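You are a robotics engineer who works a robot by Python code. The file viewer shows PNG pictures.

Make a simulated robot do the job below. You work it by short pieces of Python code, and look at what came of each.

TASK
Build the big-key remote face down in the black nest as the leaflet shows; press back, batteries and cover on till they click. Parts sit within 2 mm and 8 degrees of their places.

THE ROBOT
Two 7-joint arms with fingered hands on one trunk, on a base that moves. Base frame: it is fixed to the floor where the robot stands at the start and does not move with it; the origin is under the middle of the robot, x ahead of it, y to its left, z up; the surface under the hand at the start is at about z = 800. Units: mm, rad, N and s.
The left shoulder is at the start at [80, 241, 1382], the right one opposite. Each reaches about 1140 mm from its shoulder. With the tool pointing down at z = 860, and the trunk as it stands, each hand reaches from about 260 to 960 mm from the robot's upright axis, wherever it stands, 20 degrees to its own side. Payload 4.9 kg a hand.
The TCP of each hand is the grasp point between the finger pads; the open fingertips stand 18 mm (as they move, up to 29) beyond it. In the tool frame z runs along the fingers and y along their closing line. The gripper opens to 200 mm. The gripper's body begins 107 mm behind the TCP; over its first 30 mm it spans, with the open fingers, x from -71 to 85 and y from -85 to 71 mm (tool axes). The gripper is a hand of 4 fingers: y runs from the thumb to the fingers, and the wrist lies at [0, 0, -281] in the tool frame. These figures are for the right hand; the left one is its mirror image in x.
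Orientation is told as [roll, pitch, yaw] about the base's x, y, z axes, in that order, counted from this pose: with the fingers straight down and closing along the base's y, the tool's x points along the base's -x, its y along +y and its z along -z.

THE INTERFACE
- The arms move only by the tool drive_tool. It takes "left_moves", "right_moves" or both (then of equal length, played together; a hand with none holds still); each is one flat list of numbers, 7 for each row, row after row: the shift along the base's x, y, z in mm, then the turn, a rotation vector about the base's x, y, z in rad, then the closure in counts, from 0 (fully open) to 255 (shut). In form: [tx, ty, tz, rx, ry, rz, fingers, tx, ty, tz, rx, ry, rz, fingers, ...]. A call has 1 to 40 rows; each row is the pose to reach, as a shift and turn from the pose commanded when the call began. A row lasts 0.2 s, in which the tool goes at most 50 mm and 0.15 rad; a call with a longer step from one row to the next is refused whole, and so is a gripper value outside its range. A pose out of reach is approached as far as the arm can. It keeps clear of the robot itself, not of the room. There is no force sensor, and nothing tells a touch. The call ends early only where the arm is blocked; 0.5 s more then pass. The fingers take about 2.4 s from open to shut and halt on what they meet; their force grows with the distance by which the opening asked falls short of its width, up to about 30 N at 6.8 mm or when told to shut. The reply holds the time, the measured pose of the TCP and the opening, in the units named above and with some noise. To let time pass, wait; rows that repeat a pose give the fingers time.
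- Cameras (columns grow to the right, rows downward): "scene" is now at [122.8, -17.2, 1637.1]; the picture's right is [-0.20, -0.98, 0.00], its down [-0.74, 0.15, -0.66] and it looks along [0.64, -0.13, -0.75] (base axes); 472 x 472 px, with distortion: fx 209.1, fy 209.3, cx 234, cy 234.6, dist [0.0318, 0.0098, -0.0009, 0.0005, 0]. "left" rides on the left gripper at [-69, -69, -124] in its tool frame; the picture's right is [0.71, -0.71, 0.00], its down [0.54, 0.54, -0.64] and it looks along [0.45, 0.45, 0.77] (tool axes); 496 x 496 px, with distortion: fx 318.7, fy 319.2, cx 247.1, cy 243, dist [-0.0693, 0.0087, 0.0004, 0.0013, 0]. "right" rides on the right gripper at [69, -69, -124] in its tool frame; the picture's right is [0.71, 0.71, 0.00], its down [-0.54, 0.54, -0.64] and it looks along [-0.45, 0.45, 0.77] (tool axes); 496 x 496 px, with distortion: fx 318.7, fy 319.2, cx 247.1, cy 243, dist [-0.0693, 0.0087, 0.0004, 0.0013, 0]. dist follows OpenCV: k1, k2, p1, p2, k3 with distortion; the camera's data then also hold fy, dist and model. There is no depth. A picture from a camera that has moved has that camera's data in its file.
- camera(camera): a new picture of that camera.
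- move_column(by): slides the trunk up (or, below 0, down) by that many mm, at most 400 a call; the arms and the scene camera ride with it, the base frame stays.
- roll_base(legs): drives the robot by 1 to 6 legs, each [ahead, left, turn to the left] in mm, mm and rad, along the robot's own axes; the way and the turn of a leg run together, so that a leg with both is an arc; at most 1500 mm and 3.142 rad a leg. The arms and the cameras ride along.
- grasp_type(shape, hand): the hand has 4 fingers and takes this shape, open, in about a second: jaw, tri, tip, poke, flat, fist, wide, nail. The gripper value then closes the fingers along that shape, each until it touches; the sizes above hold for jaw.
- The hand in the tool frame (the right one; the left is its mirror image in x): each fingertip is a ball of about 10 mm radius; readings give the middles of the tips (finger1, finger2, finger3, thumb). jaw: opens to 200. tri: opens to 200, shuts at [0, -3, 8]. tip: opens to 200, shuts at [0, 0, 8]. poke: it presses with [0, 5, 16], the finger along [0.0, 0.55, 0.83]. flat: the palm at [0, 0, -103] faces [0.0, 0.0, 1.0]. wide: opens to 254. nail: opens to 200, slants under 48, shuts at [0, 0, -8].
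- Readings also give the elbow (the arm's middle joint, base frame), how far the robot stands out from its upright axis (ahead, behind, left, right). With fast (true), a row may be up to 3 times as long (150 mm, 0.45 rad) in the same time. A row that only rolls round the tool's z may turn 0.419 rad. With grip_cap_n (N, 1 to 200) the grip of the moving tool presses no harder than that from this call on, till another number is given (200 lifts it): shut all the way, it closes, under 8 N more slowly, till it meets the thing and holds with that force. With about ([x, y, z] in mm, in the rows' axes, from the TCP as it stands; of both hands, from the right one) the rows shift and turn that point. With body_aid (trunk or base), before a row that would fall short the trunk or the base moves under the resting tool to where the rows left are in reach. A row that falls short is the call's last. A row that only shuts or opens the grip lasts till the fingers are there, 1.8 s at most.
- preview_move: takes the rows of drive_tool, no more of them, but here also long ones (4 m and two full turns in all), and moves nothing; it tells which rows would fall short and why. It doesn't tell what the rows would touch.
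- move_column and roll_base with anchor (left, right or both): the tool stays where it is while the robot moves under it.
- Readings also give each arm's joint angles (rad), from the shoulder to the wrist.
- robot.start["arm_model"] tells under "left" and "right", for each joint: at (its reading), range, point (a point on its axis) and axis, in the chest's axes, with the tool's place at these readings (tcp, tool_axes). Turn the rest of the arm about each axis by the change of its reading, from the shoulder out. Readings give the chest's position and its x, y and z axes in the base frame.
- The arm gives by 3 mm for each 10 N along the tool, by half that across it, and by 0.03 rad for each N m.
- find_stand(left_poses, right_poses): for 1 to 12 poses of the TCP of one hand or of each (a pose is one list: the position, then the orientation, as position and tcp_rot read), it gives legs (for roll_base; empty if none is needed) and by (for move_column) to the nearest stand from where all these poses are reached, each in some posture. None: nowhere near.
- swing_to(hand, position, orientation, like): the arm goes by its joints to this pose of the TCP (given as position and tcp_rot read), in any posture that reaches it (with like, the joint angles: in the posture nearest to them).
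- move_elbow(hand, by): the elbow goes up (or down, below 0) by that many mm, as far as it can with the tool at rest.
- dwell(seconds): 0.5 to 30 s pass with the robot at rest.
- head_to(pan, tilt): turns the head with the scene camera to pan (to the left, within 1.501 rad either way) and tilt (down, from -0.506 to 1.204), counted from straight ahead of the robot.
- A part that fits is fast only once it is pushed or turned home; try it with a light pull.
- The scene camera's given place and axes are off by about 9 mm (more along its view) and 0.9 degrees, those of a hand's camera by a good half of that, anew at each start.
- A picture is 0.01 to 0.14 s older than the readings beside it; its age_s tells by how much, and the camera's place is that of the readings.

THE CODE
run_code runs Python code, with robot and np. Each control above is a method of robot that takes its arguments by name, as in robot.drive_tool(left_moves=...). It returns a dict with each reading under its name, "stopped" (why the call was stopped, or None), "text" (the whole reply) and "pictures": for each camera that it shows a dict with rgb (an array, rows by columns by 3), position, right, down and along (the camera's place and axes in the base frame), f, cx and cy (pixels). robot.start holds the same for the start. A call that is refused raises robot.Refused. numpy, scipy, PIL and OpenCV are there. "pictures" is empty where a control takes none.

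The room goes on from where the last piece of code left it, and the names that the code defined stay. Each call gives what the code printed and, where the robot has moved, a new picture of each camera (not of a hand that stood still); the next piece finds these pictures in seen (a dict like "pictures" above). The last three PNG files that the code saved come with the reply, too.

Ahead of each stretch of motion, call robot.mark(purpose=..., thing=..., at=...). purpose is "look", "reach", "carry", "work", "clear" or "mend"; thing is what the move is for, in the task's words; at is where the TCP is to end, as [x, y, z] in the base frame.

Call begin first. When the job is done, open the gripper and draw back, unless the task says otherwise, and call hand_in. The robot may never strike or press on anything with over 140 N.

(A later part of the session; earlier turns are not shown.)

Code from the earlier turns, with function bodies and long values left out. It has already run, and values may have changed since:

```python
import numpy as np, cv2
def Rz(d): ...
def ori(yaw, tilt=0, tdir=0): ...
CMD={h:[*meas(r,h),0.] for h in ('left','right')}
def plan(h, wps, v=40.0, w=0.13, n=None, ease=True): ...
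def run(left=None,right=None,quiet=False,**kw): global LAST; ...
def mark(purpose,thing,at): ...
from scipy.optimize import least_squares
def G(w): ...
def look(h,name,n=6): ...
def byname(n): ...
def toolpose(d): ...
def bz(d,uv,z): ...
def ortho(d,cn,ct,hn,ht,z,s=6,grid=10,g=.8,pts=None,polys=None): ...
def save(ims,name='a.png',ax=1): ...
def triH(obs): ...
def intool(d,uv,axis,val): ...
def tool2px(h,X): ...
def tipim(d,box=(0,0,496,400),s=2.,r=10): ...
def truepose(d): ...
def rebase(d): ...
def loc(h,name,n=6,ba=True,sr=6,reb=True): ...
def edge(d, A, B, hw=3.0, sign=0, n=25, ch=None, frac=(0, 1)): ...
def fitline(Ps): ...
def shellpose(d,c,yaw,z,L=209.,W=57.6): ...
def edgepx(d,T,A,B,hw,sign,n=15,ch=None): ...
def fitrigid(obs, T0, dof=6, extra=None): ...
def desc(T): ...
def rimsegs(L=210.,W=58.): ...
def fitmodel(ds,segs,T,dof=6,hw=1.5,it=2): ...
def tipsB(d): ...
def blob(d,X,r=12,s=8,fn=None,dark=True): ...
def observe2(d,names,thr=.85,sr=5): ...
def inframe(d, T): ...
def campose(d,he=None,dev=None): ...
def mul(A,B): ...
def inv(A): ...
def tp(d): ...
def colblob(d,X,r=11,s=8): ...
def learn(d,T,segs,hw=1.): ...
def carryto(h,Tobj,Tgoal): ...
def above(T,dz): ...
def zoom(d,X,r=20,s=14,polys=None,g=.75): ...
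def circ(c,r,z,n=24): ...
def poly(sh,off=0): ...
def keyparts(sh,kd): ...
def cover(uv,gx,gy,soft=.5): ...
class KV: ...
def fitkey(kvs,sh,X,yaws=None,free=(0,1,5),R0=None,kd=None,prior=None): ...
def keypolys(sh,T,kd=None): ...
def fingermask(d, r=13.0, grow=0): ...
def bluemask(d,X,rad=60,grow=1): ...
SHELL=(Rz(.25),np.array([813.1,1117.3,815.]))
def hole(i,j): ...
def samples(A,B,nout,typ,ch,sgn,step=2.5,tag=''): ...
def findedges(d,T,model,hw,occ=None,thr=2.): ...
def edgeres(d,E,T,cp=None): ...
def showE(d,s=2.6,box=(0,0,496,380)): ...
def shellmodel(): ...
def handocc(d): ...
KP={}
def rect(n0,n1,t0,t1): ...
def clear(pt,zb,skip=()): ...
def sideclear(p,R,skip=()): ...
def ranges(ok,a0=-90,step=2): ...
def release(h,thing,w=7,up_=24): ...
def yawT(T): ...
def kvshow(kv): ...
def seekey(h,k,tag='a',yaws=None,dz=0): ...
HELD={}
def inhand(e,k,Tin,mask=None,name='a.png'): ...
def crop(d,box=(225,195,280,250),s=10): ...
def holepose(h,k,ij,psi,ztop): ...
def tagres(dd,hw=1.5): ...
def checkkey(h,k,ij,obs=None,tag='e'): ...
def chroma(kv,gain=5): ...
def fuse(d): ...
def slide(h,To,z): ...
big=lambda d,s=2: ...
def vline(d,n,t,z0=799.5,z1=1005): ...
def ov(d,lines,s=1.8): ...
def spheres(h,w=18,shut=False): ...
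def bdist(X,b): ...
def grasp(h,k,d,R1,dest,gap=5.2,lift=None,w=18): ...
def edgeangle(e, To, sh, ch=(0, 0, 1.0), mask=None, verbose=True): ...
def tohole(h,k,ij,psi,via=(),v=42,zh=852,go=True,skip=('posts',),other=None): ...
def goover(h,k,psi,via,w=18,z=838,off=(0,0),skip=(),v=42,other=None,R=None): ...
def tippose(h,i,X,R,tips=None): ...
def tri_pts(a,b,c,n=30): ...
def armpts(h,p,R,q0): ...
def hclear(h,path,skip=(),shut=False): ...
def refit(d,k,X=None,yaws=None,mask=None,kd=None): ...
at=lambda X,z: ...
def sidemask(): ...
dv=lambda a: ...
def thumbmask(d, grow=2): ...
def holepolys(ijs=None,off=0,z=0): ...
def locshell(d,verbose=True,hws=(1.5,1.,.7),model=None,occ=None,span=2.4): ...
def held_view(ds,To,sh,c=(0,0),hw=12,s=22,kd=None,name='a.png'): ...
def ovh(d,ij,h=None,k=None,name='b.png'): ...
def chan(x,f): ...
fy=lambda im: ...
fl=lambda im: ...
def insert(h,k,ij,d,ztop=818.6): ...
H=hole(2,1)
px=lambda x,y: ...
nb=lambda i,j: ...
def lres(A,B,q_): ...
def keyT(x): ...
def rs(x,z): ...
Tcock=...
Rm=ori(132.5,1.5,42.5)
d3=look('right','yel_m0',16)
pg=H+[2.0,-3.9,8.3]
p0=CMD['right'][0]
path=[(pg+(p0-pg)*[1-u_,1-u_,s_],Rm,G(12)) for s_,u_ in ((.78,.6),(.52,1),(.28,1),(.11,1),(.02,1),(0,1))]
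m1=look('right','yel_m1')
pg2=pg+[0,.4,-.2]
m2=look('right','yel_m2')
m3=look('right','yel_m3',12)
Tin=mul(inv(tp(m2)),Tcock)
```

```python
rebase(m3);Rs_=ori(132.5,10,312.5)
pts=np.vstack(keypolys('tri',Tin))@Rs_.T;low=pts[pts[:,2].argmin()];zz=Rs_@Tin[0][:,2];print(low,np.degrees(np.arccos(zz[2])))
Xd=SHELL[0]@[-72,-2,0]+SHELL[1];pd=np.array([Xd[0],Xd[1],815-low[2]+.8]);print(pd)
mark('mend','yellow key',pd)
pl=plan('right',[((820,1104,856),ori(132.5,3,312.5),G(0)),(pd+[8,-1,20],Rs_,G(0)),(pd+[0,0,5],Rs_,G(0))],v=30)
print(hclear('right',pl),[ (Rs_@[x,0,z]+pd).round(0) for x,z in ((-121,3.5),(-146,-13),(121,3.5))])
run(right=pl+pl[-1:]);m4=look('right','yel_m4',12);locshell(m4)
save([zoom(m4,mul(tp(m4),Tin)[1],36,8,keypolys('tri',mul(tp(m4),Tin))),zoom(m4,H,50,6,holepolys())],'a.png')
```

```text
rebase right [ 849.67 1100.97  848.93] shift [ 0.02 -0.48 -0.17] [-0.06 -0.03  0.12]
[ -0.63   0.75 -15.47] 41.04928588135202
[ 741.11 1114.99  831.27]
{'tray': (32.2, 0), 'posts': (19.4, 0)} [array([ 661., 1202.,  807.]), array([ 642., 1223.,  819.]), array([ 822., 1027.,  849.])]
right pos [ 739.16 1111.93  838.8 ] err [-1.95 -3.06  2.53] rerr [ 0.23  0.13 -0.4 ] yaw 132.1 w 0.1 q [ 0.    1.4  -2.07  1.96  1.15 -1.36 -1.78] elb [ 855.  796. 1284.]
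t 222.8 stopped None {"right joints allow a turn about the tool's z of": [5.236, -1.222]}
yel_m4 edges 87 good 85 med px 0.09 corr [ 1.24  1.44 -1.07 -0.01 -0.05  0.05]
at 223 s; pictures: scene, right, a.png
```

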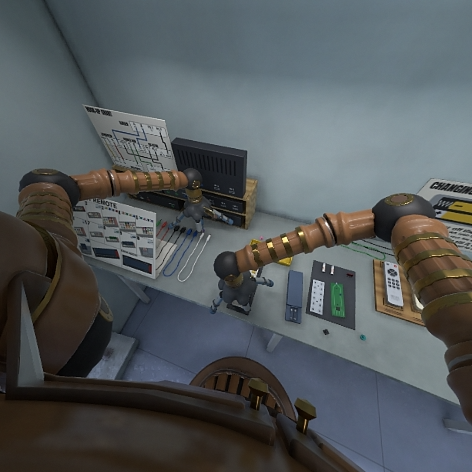

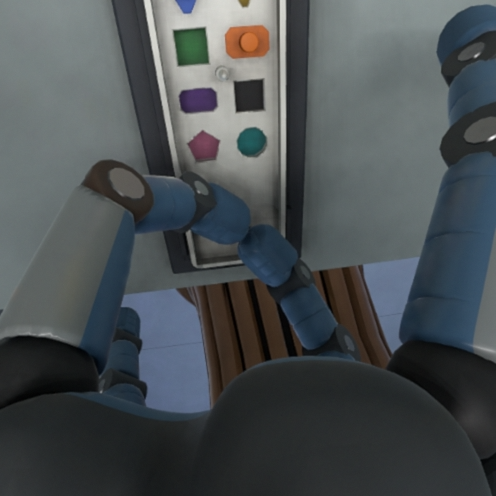

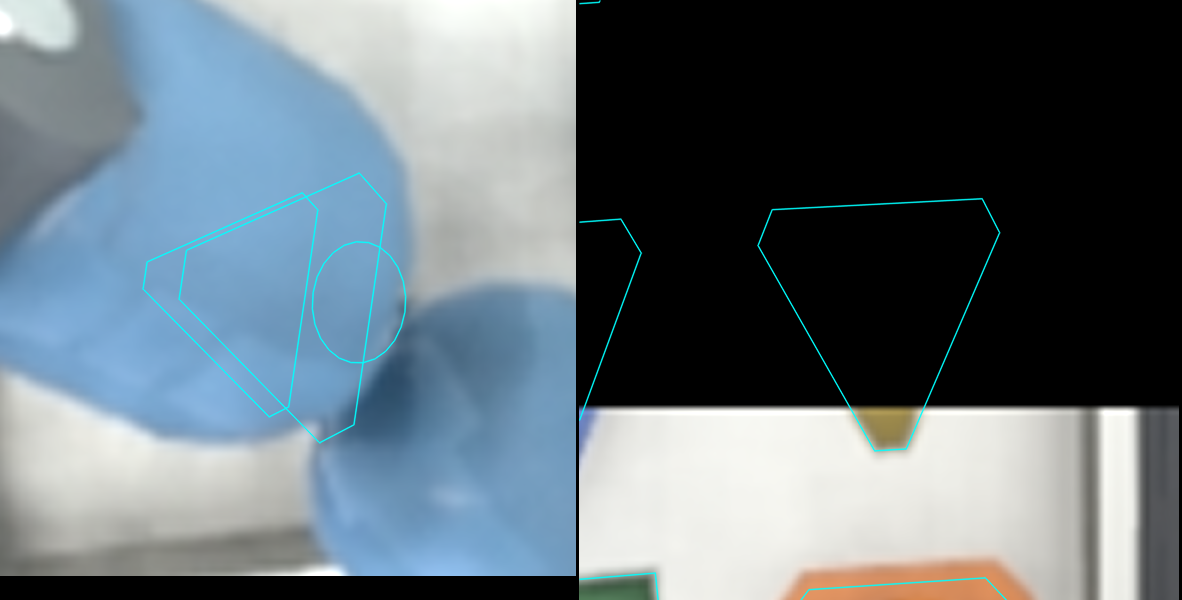

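```python
rebase(m4);pd[2]-=.3
run(right=[(pd+[0,0,2.5],Rs_,G(0)),(pd+[0,0,.5],Rs_,G(0)),(pd,Rs_,G(0)),(pd,Rs_,G(0))],quiet=True);m5=look('right','yel_m5');locshell(m5);print(tp(m5)[1]-pd)
run(right=[(pd,Rs_,G(16)),(pd,Rs_,G(16)),(pd+[0,0,3],Rs_,G(16)),(pd+[-1,2,11],ori(132.5,7,312.5),G(16)),(pd+[-2,3,19],ori(132.5,2,312.5),G(16)),(pd+[-2,3,22],ori(132.5),G(16))],grip_cap_n=10)
m6=look('right','yel_m6',12);locshell(m6);save([zoom(m6,Xd+[0,0,6],40,9)],'a.png')
```

```text
rebase right [ 740.88 1114.14  836.64] shift [-0.23 -0.84  0.37] [ 0.18  0.11 -0.4 ]
yel_m5 edges 82 good 81 med px 0.08 corr [ 0.47  1.14  0.49 -0.01 -0.05  0.07]
[0.27 0.87 0.78]
right pos [ 739.71 1118.12  855.2 ] err [0.6  0.14 2.23] rerr [ 0.18 -0.62  0.16] yaw 132.7 w 15.8 q [ 0.12  1.39 -2.02  2.01  1.19 -1.25 -1.89] elb [ 854.  746. 1280.]
t 226.7 stopped None {"right joints allow a turn about the tool's z of": [5.411, -1.222]}
yel_m6 edges 88 good 86 med px 0.06 corr [-0.51  1.06 -0.2   0.01 -0.03  0.  ]
at 227 s; pictures: scene, right, a.png
```

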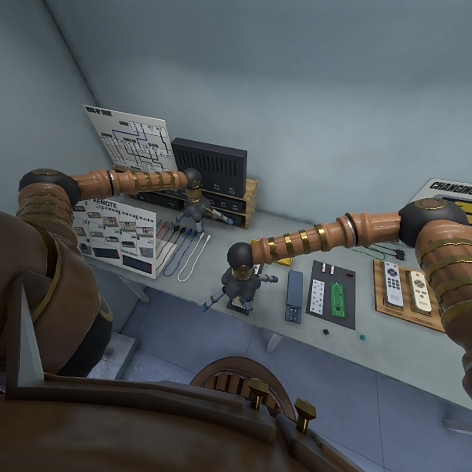

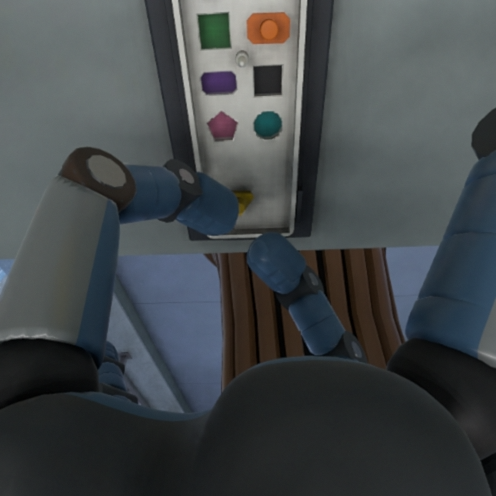

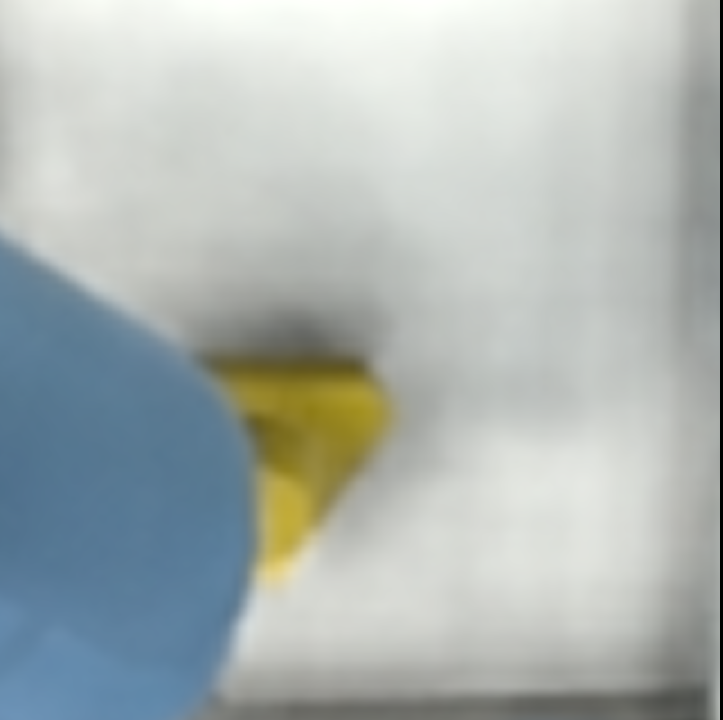

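```python
m=np.maximum(bluemask(m6,None,grow=1),fingermask(m6,10))
Ty,kv=refit(m6,'yel',[741,1122,821],yaws=[60,50,70],mask=m);print(Ty[1]-tp(m6)[1])
save([zoom(m6,Ty[1],26,11,keypolys('tri',Ty)),kvshow(kv),ortho(inframe(m6,Ty),0,0,13,13,0,21,5,polys=keypolys('tri',(np.eye(3),np.zeros(3))))],'a.png')
```

```text
yel pos [ 739.11 1120.58  821.  ] roll 0.00 pitch 0.00 yaw 72.77 rms 5.6
[  0.06   0.88 -33.32]
at 227 s; pictures: a.png
```

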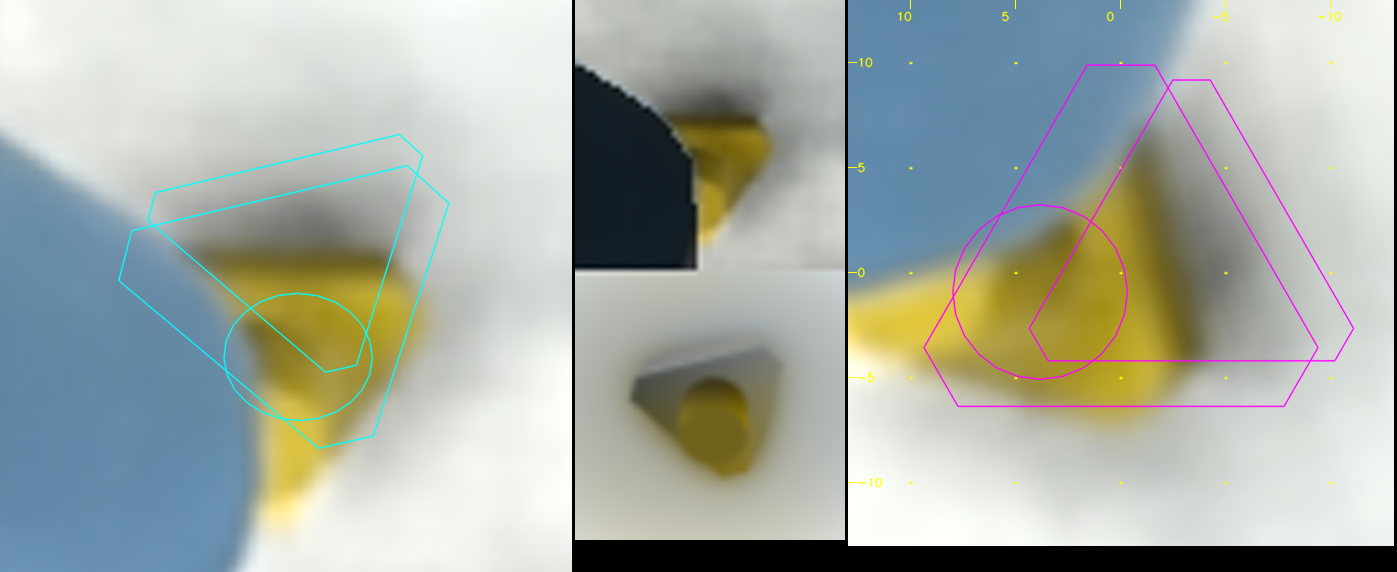

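```python
Ty,kv=refit(m6,'yel',Ty[1]+Ty[0]@[-.7,5.7,0],yaws=[58,62],mask=m);print(Ty[1]-tp(m6)[1])
save([zoom(m6,Ty[1],26,11,keypolys('tri',Ty)),kvshow(kv),ortho(inframe(m6,Ty),0,0,13,13,0,21,5,polys=keypolys('tri',(np.eye(3),np.zeros(3))))],'a.png')
```

```text
yel pos [ 733.74 1122.7   821.  ] roll 0.00 pitch 0.00 yaw 57.37 rms 6.5
[ -5.31   3.   -33.32]
at 227 s; pictures: a.png
```

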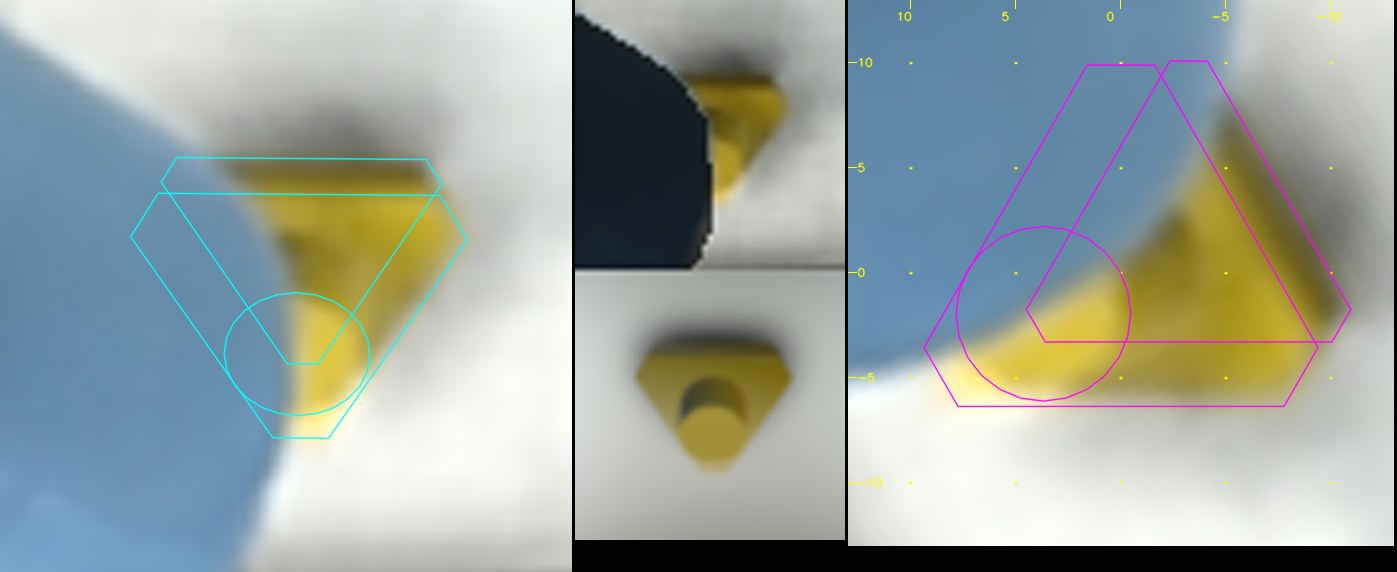

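```python
KP['yel']=(Rz(57.6),Ty[1]+Ty[0]@[.45,.3,0]);mark('mend','yellow key',KP['yel'][1]+[0,0,5])
e,Tin=grasp('right','yel',m6,ori(129.5),hole(2,1),gap=5.5,w=16,lift=[(0,0,4),(0,0,11),(0,0,18),(0,0,24),(0,0,27)])
g=byname('yel_g');locshell(g);locshell(e);Tin=mul(inv(tp(g)),KP['yel']);print(Tin[1],g['tips'][[1,3]])
To=inhand(e,'yel',Tin);held_view([g,e],To,'tri',name='b.png')
```

```text
rebase right [ 739.04 1119.7   854.32] shift [-0.07  1.71  1.35] [ 0.15 -0.54  0.26]
right pos [ 733.03 1121.28  852.5 ] err [-0.69 -1.96 -0.3 ] rerr [ 0.08  0.44 -0.05] yaw 129.5 w 1.5 q [ 0.12  1.38 -2.01  2.    1.2  -1.26 -1.84] elb [ 855.  746. 1276.]
t 231.1 stopped None {"right joints allow a turn about the tool's z of": [5.411, -1.222]}
[[121.9, -0.4, 3.5], [0.0, 9.7, -9.0], [-121.8, 0.6, 1.9], [0.0, -9.4, -9.0]]
expected in hand [-1.23 -0.97  4.47]
yel_g edges 81 good 79 med px 0.07 corr [ 0.53  0.92  0.07 -0.   -0.02  0.05]
yel_b edges 84 good 83 med px 0.07 corr [ 0.48  1.54  0.89  0.01 -0.01  0.03]
[-0.85  0.02  4.55] [[  0.4  10.4  -8.8]
 [ -0.1 -10.6  -9.2]]
in hand [-0.87  1.55  4.55] turned by 8.3 rms 5.8 tips mid 0.1
at 231 s; pictures: scene, right, a.png, b.png
```

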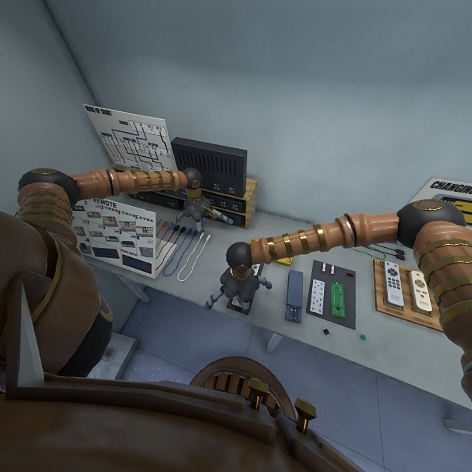

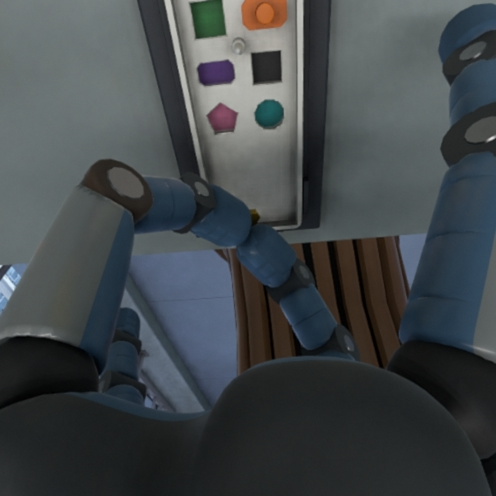

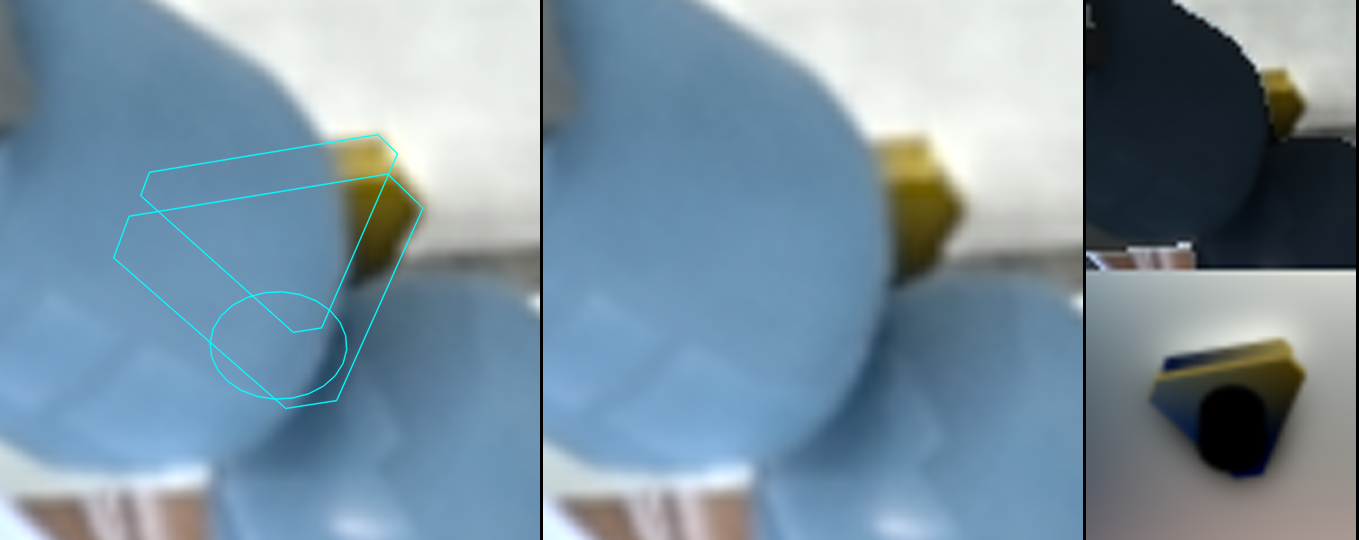

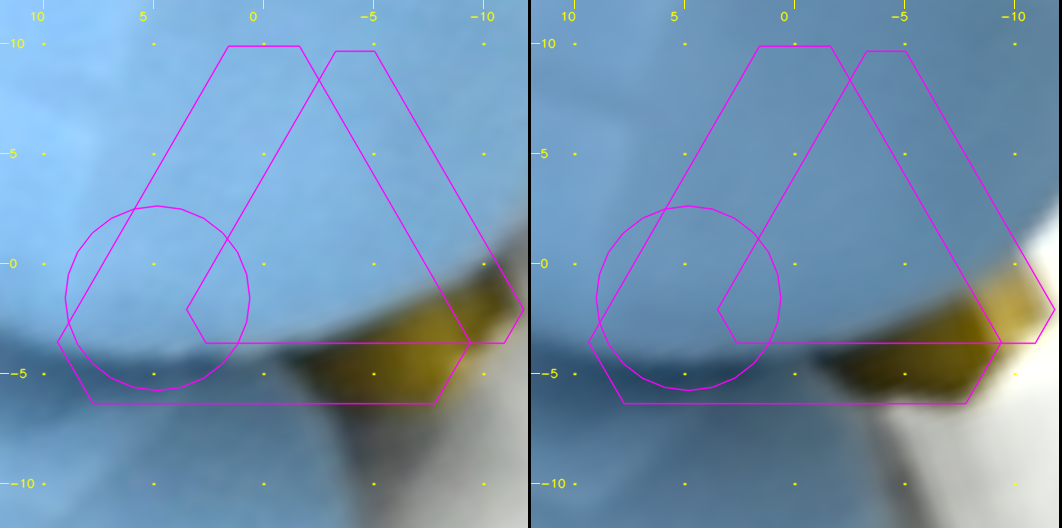

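```python
cl=np.array([-4.95,-8.57,0]);c_=To[0]@cl+To[1];print('corner',c_)
for z in (4.0,4.55,5.2):
    cz=slide('right',(To[0],c_),z)[1]
    for y in (-.3,.1,.5):
        s=least_squares(lambda v:(Tin[0]@Rz(v[1])@cl+[v[0],y,z]-cz)[:2],[0,0]);print(z,y,s.x)
T1=(Tin[0]@Rz(2),np.array([-.6,.2,4.55]));held_view([g,e],T1,'tri',c=(-3,-6),hw=8,s=34)
```

```text
corner [9.   2.18 4.48]
4.0 -0.3 [-0.42 -1.07]
4.0 0.1 [-0.5   1.29]
4.0 0.5 [-0.57  3.64]
4.55 -0.3 [-0.6  -2.79]
4.55 0.1 [-0.69 -0.41]
4.55 0.5 [-0.77  1.95]
5.2 -0.3 [-0.8  -4.84]
5.2 0.1 [-0.91 -2.44]
5.2 0.5 [-1.01 -0.06]
at 231 s; pictures: a.png
```

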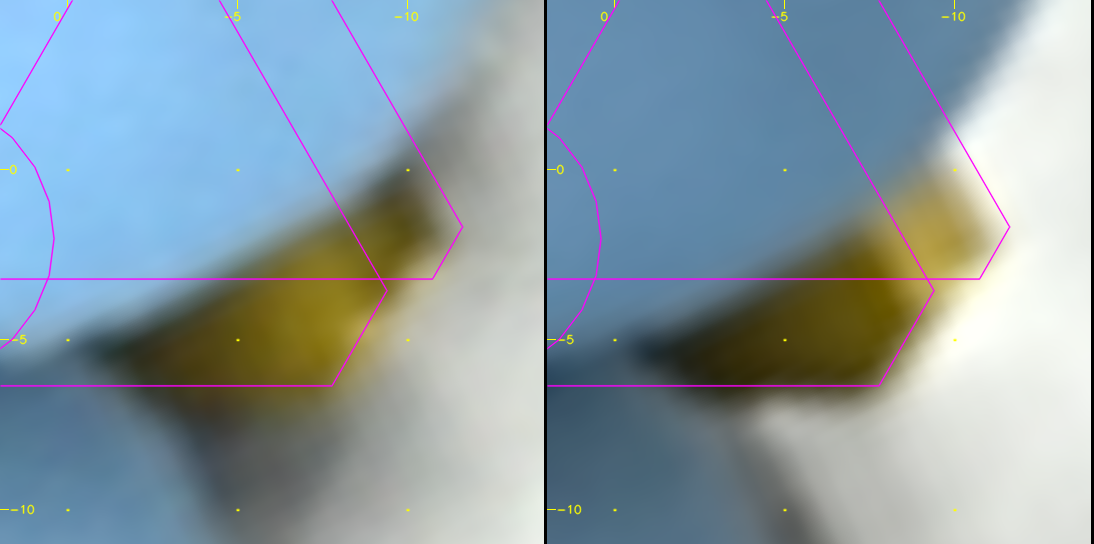

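```python
HELD['right']=(Tin[0]@Rz(.5),np.array([-.65,.2,4.55]));rebase(e)
mark('mend','yellow key',hole(2,1)+[0,0,8])
d=tohole('right','yel',(2,1),132,via=[],v=35,zh=851);ovh(d,(2,1),'right','yel');print(d['tips'][[1,3]]);held_view([e,d],HELD['right'],'tri',c=(-3,-6),hw=8,s=34,name='c.png')
```

```text
rebase right [ 733.89 1122.9   852.3 ] shift [ 0.17 -0.34 -0.5 ] [0.13 0.45 0.02]
goal [ 848.28 1104.59  830.04] yaw 131.7 side (5.5596923828125, 'trayN')
6 {'tray': (9.7, 5)}
right pos [ 847.14 1104.06  830.9 ] err [-1.13 -0.52  0.86] rerr [-0.14  0.03 -0.03] yaw 131.6 w 1.5 q [ 0.18  1.39 -2.01  1.77  1.29 -1.19 -2.17] elb [ 854.  723. 1277.]
t 232.7 stopped None {"right joints allow a turn about the tool's z of": [5.934, -0.873]}
yel_c edges 131 good 117 med px 0.11 corr [ 0.59  1.21 -0.87 -0.02 -0.06  0.02]
key pos [ 847.46 1105.46  825.15] roll -0.07 pitch 0.08 yaw 60.26 off [-0.19  0.51 10.15]
[[ 0.   9.7 -9. ]
 [ 0.  -9.4 -9. ]]
at 233 s; pictures: scene, right, a.png, b.png, c.png
```

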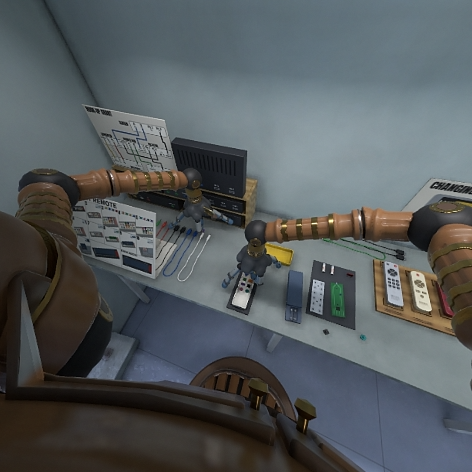

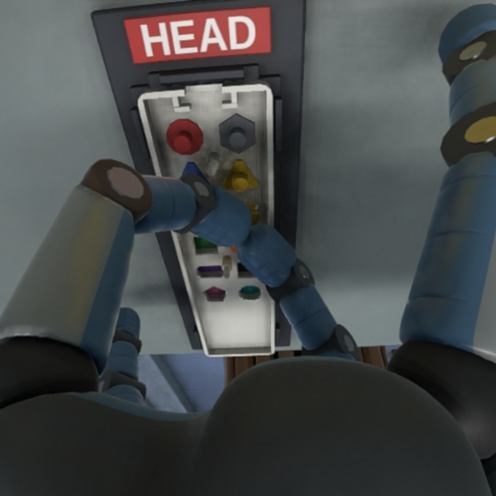

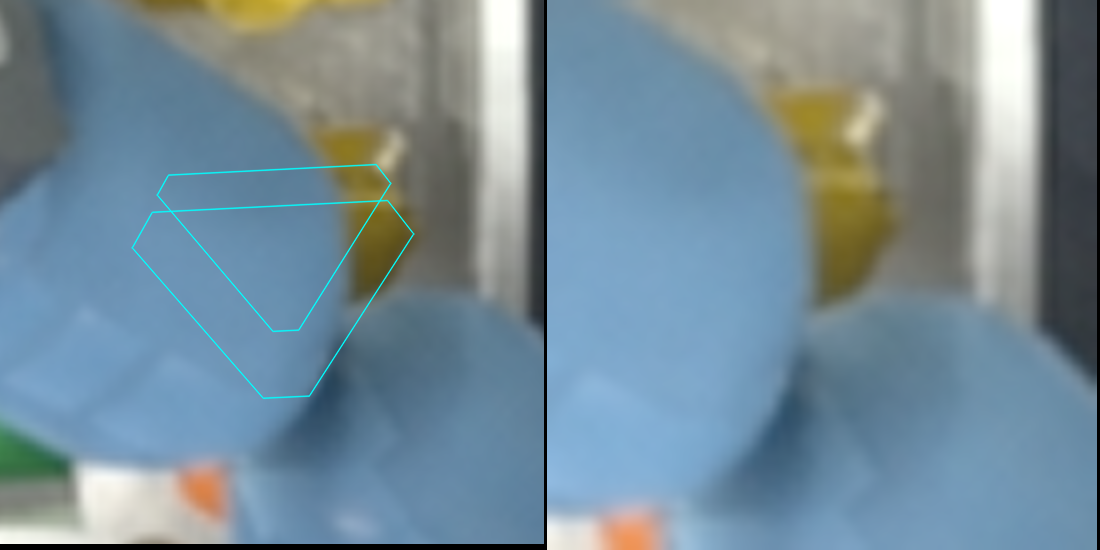

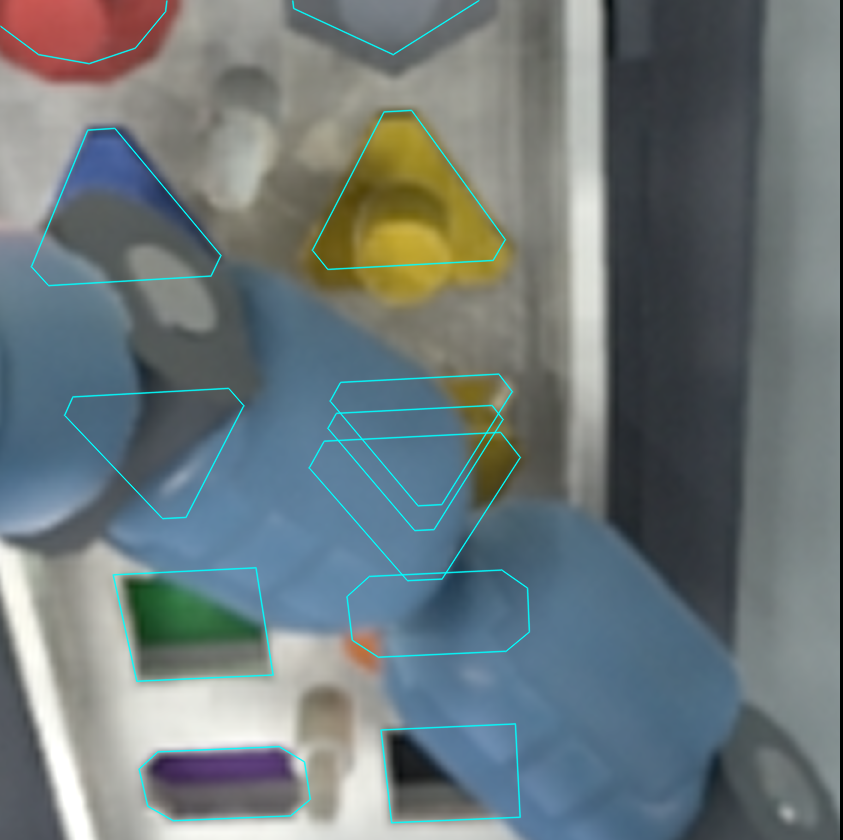

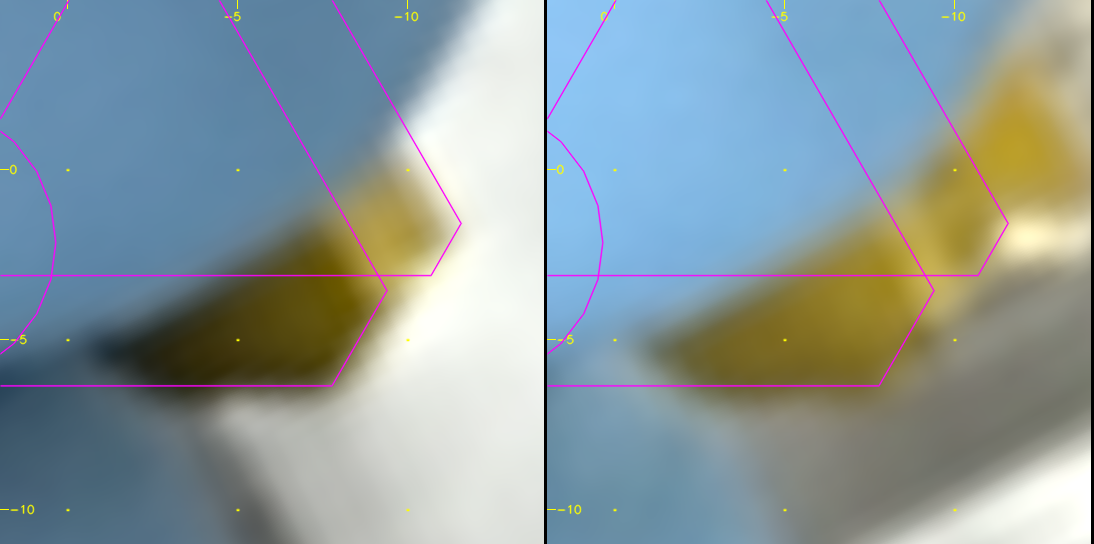

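```python
e=insert('right','yel',(2,1),d,ztop=818.0)
```

```text
rebase right [ 848.08 1105.1   829.69] shift [-0.2   0.52 -0.35] [-0.11 -0.02  0.01]
right pos [ 848.45 1102.81  824.6 ] err [ 0.18 -1.78  2.2 ] rerr [-0.02 -0.02 -0.15] yaw 131.5 w 1.5 q [ 0.18  1.38 -2.02  1.76  1.28 -1.18 -2.17] elb [ 852.  721. 1271.]
t 234.0 stopped None {"right joints allow a turn about the tool's z of": [5.934, -0.873]}
yel_d edges 128 good 113 med px 0.14 corr [-0.69  1.43 -0.72 -0.02 -0.05  0.03]
key pos [ 847.52 1104.54  818.9 ] roll -0.15 pitch 0.06 yaw 60.21 off [-0.13 -0.41  3.9 ] [[121.9, -0.4, 3.5], [-0.8, 8.7, -9.3], [-121.8, 0.6, 1.9], [0.0, -9.4, -9.0]]
at 234 s; pictures: scene, right, a.png, b.png
```

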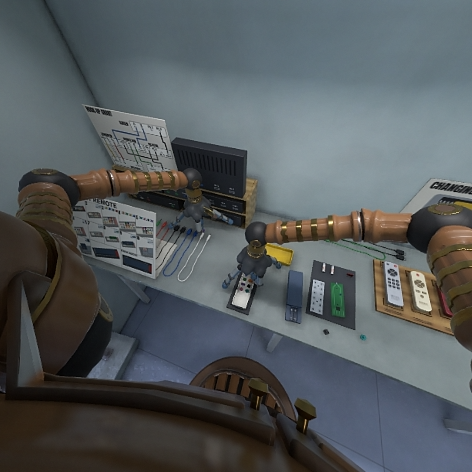

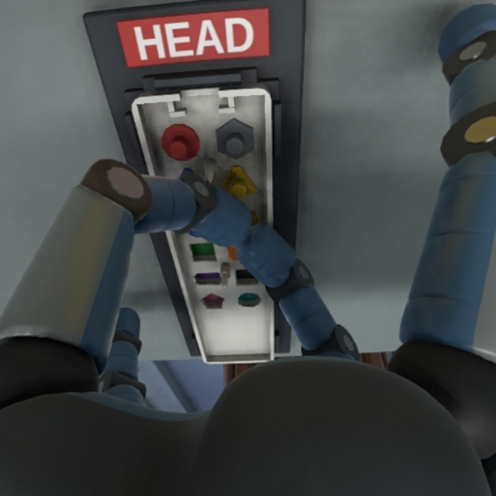

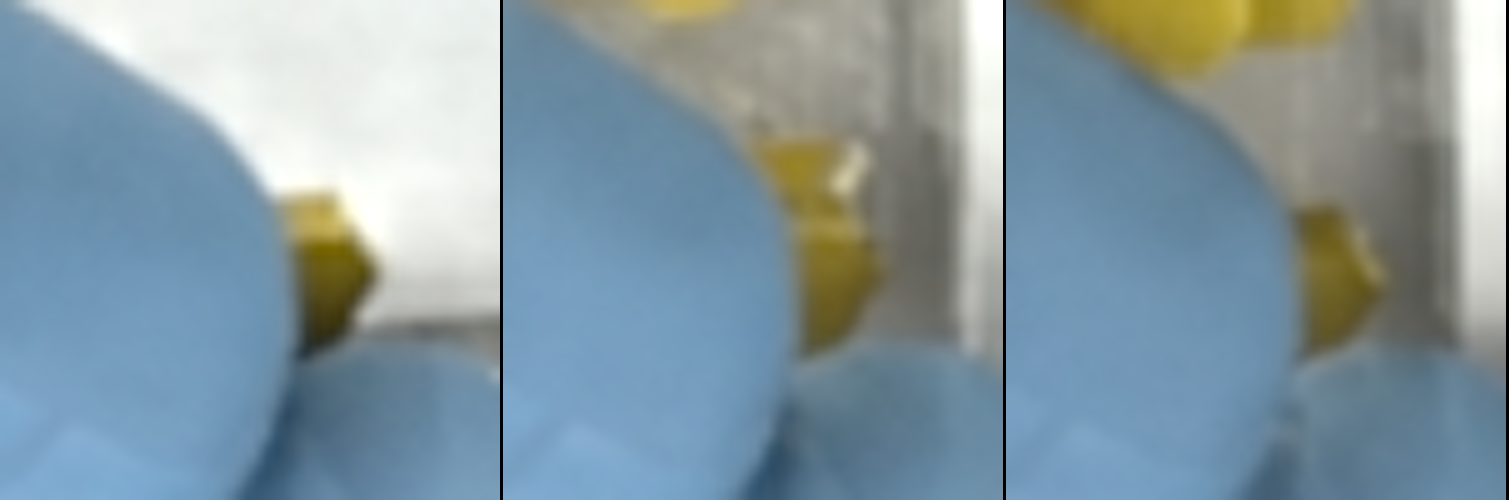

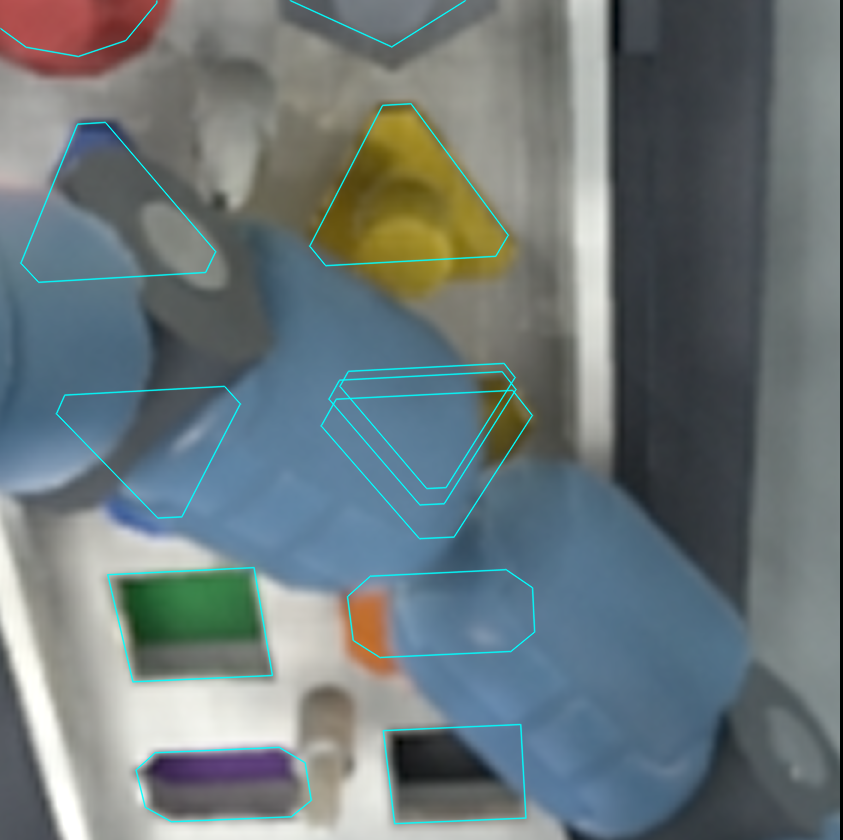

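```python
p0,R0=CMD['right'][0].copy(),CMD['right'][1];R1=Rz(2.5)@R0
run(right=[(p0+[0,.3,-.6],R1,G(0)),(p0+[0,.3,-1.3],R1,G(0)),(p0+[0,.3,-1.3],R1,G(0))])
e2=look('right','yel_d2');locshell(e2);print(tp(e2)[1],tp(e)[1],toolpose(e2)[0],toolpose(e)[0],e2['tips'][[1,3]])
bx=(222,190,272,240);save([crop(d,bx),crop(e,bx),crop(e2,bx)],'a.png')
```

```text
right pos [ 849.01 1102.76  822.1 ] err [ 0.74 -2.13  1.  ] rerr [-0.1 -0.1 -0.7] yaw 133.5 w 1.2 q [ 0.17  1.39 -2.03  1.76  1.29 -1.17 -2.21] elb [ 854.  721. 1278.]
t 234.7 stopped None {"right joints allow a turn about the tool's z of": [5.934, -0.698]}
yel_d2 edges 127 good 124 med px 0.10 corr [ 0.32  1.26 -0.65 -0.03  0.01  0.1 ]
[ 848.65 1103.8   821.09] [ 848.14 1104.19  823.45] [ 847.65 1102.32  822.27] [ 849.19 1102.7   824.63] [[-0.8  8.7 -9.3]
 [ 0.  -9.4 -9. ]]
at 235 s; pictures: scene, a.png
```

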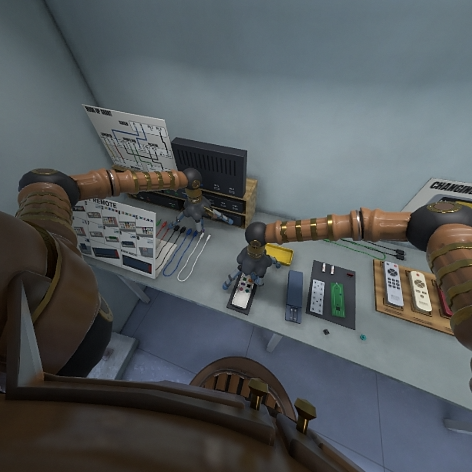

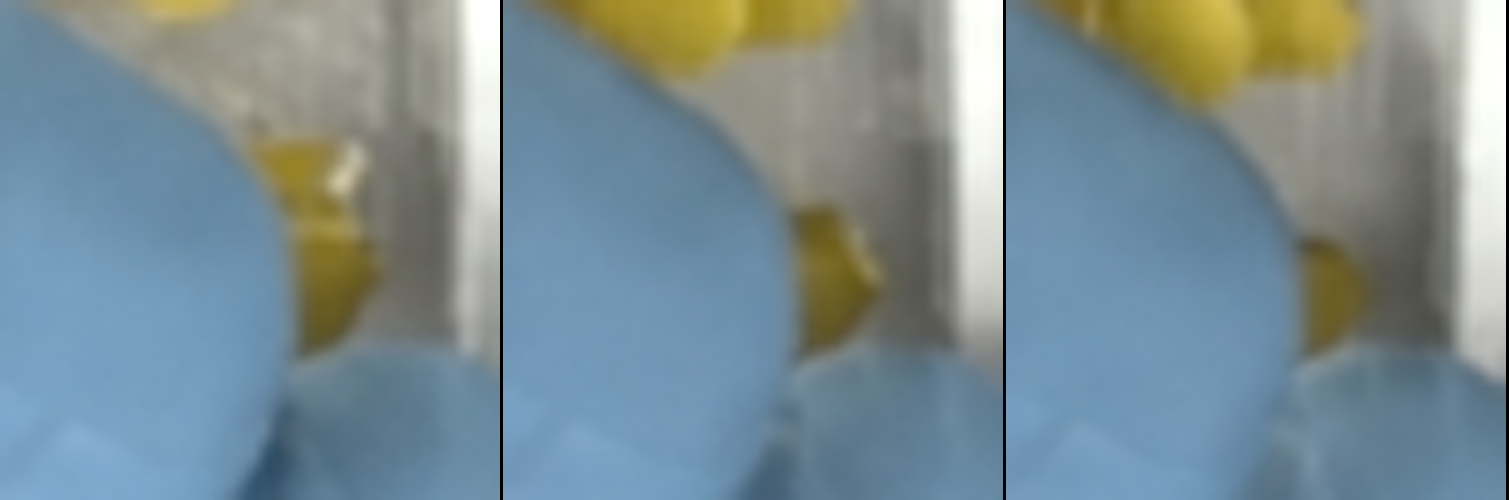

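```python
release('right','yellow key',up_=29);d=checkkey('right','yel',(2,1));rebase(d);ovh(d,(2,1))
```

```text
yel_e edges 141 good 130 med px 0.11 corr [-0.72  1.7  -0.45  0.02 -0.01 -0.02]
rebase right [ 848.18 1103.94  850.99] shift [-0.1  -0.94  0.89] [-0.1  -0.05 -0.02]
at 237 s; pictures: scene, right, a.png, b.png
```

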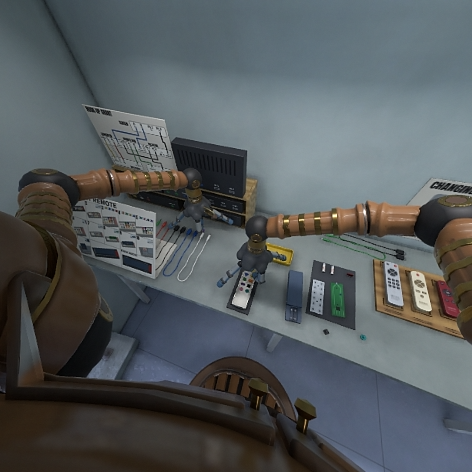

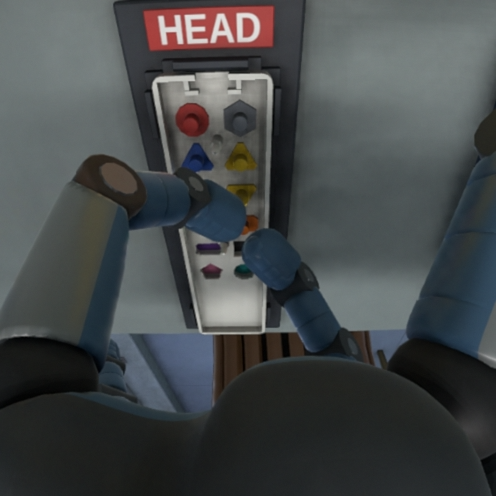

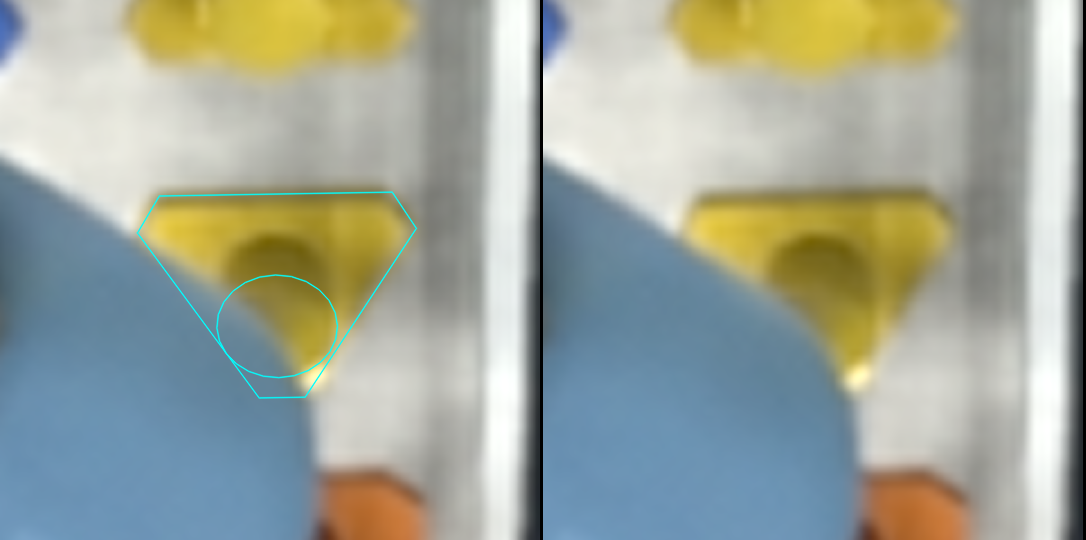

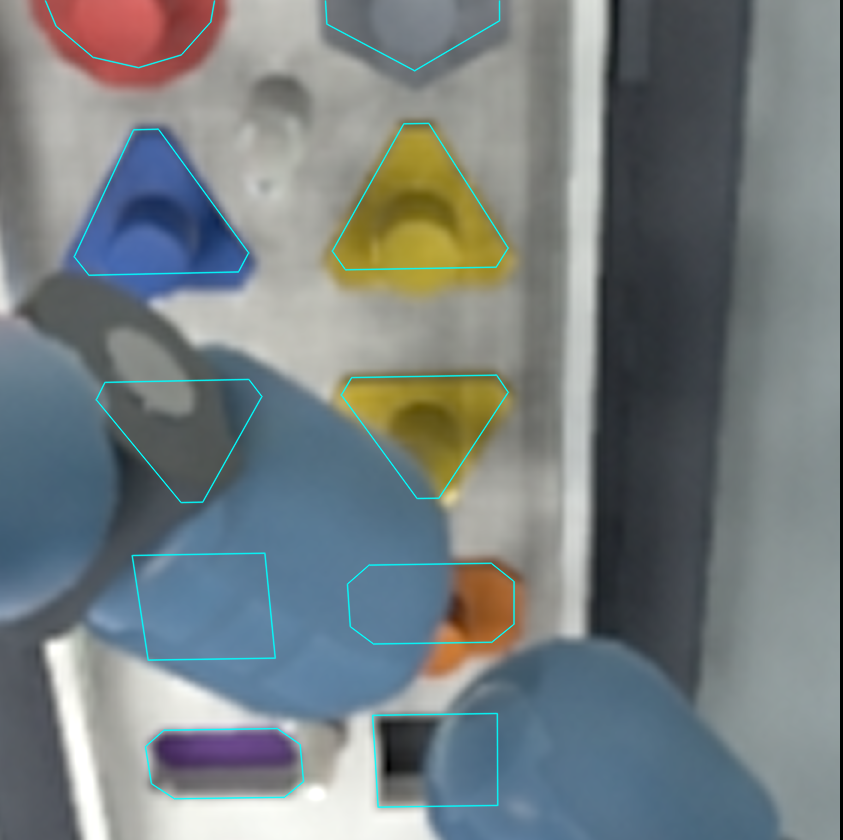

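```python
goover('right','green',61.5,[((890,1075,864),ori(122)),((1120,955,862),ori(66))],w=14,off=(-3,0),z=839,v=45)
d,T=seekey('right','green',yaws=[73]);print(sideclear(T[1]+[0,0,5],ori(61.5),('k_green',)))
```

```text
12 {'tray': (35.0, 0), 'posts': (22.7, 0), 'wall': (13.3, 11)}
right pos [1161.71  937.06  838.2 ] err [ 0.64 -2.1  -0.8 ] rerr [-0.2   0.24  0.06] yaw 61.6 w 14.0 q [ 0.24  1.34 -1.84  0.96  1.53 -1.22 -1.88] elb [ 847.  702. 1264.]
t 239.5 stopped None {"right joints allow a turn about the tool's z of": [4.887, -1.047]}
green pos [1165.26  939.2   806.  ] roll 0.00 pitch 0.00 yaw 75.57 rms 4.4 tool [1161.93  936.94  836.99]
(20.0706787109375, 'wall')
at 240 s; pictures: scene, right, a.png
```

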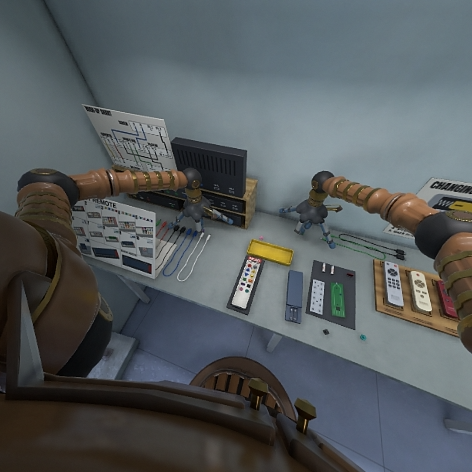

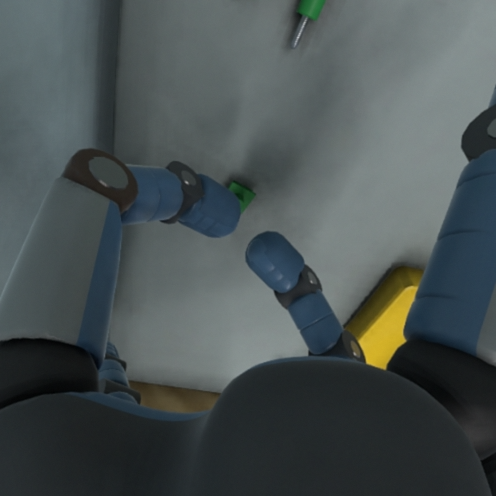

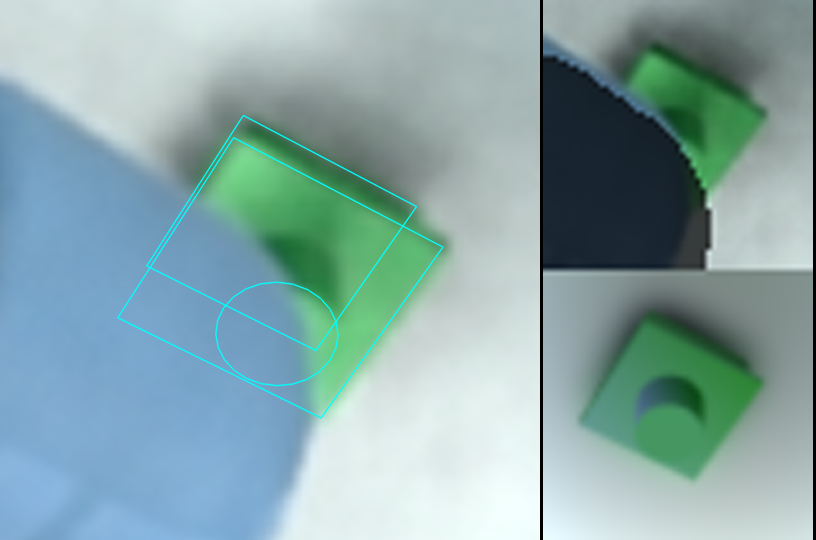

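```python
Tg,kv=refit(d,'green',yaws=[75.5],mask=np.maximum(bluemask(d,None),fingermask(d,11)));KP['green']=Tg
e,Tin=grasp('right','green',d,ori(61.5),hole(3,0),gap=5.1,w=14,lift=[(0,0,4),(0,0,11),(-1,0,19),(-4,1,27),(-7,3,33)])
To=inhand(e,'green',Tin);g=byname('green_g');print(g['p'],toolpose(g)[0],g['cp'],g['tips'][[1,3]]);edgeangle(e,To,'sq',ch=(1,0,0),mask=bluemask(e,None));held_view([g,e],To,'sq',name='b.png')
```

```text
green pos [1165.18  939.19  806.  ] roll 0.00 pitch 0.00 yaw 75.78 rms 3.5
rebase right [1161.93  936.94  836.99] shift [ 0.86 -2.22 -2.01] [-0.15  0.17  0.01]
right pos [1158.55  942.24  844.9 ] err [0.37 0.05 1.5 ] rerr [ 0.04 -0.41 -0.11] yaw 61.4 w 2.3 q [ 0.25  1.35 -1.84  1.    1.52 -1.22 -1.85] elb [ 852.  695. 1270.]
t 243.8 stopped None {"right joints allow a turn about the tool's z of": [4.887, -1.047]}
[[120.0, 0.3, 4.4], [0.2, 10.8, -7.9], [-121.8, -0.3, 4.6], [-0.7, -10.3, -7.7]]
expected in hand [ 0.44 -0.31  5.57]
in hand [0.43 0.33 5.57] turned by -3.4 rms 1.0 tips mid 0.2
[1165.02  939.96  811.4 ] [1165.15  939.49  812.64] [1165.18  939.19  810.4 ] [[ -0.3  11.1  -8.5]
 [ -0.7 -10.3  -7.7]]
at 244 s; pictures: scene, right, a.png, b.png
```

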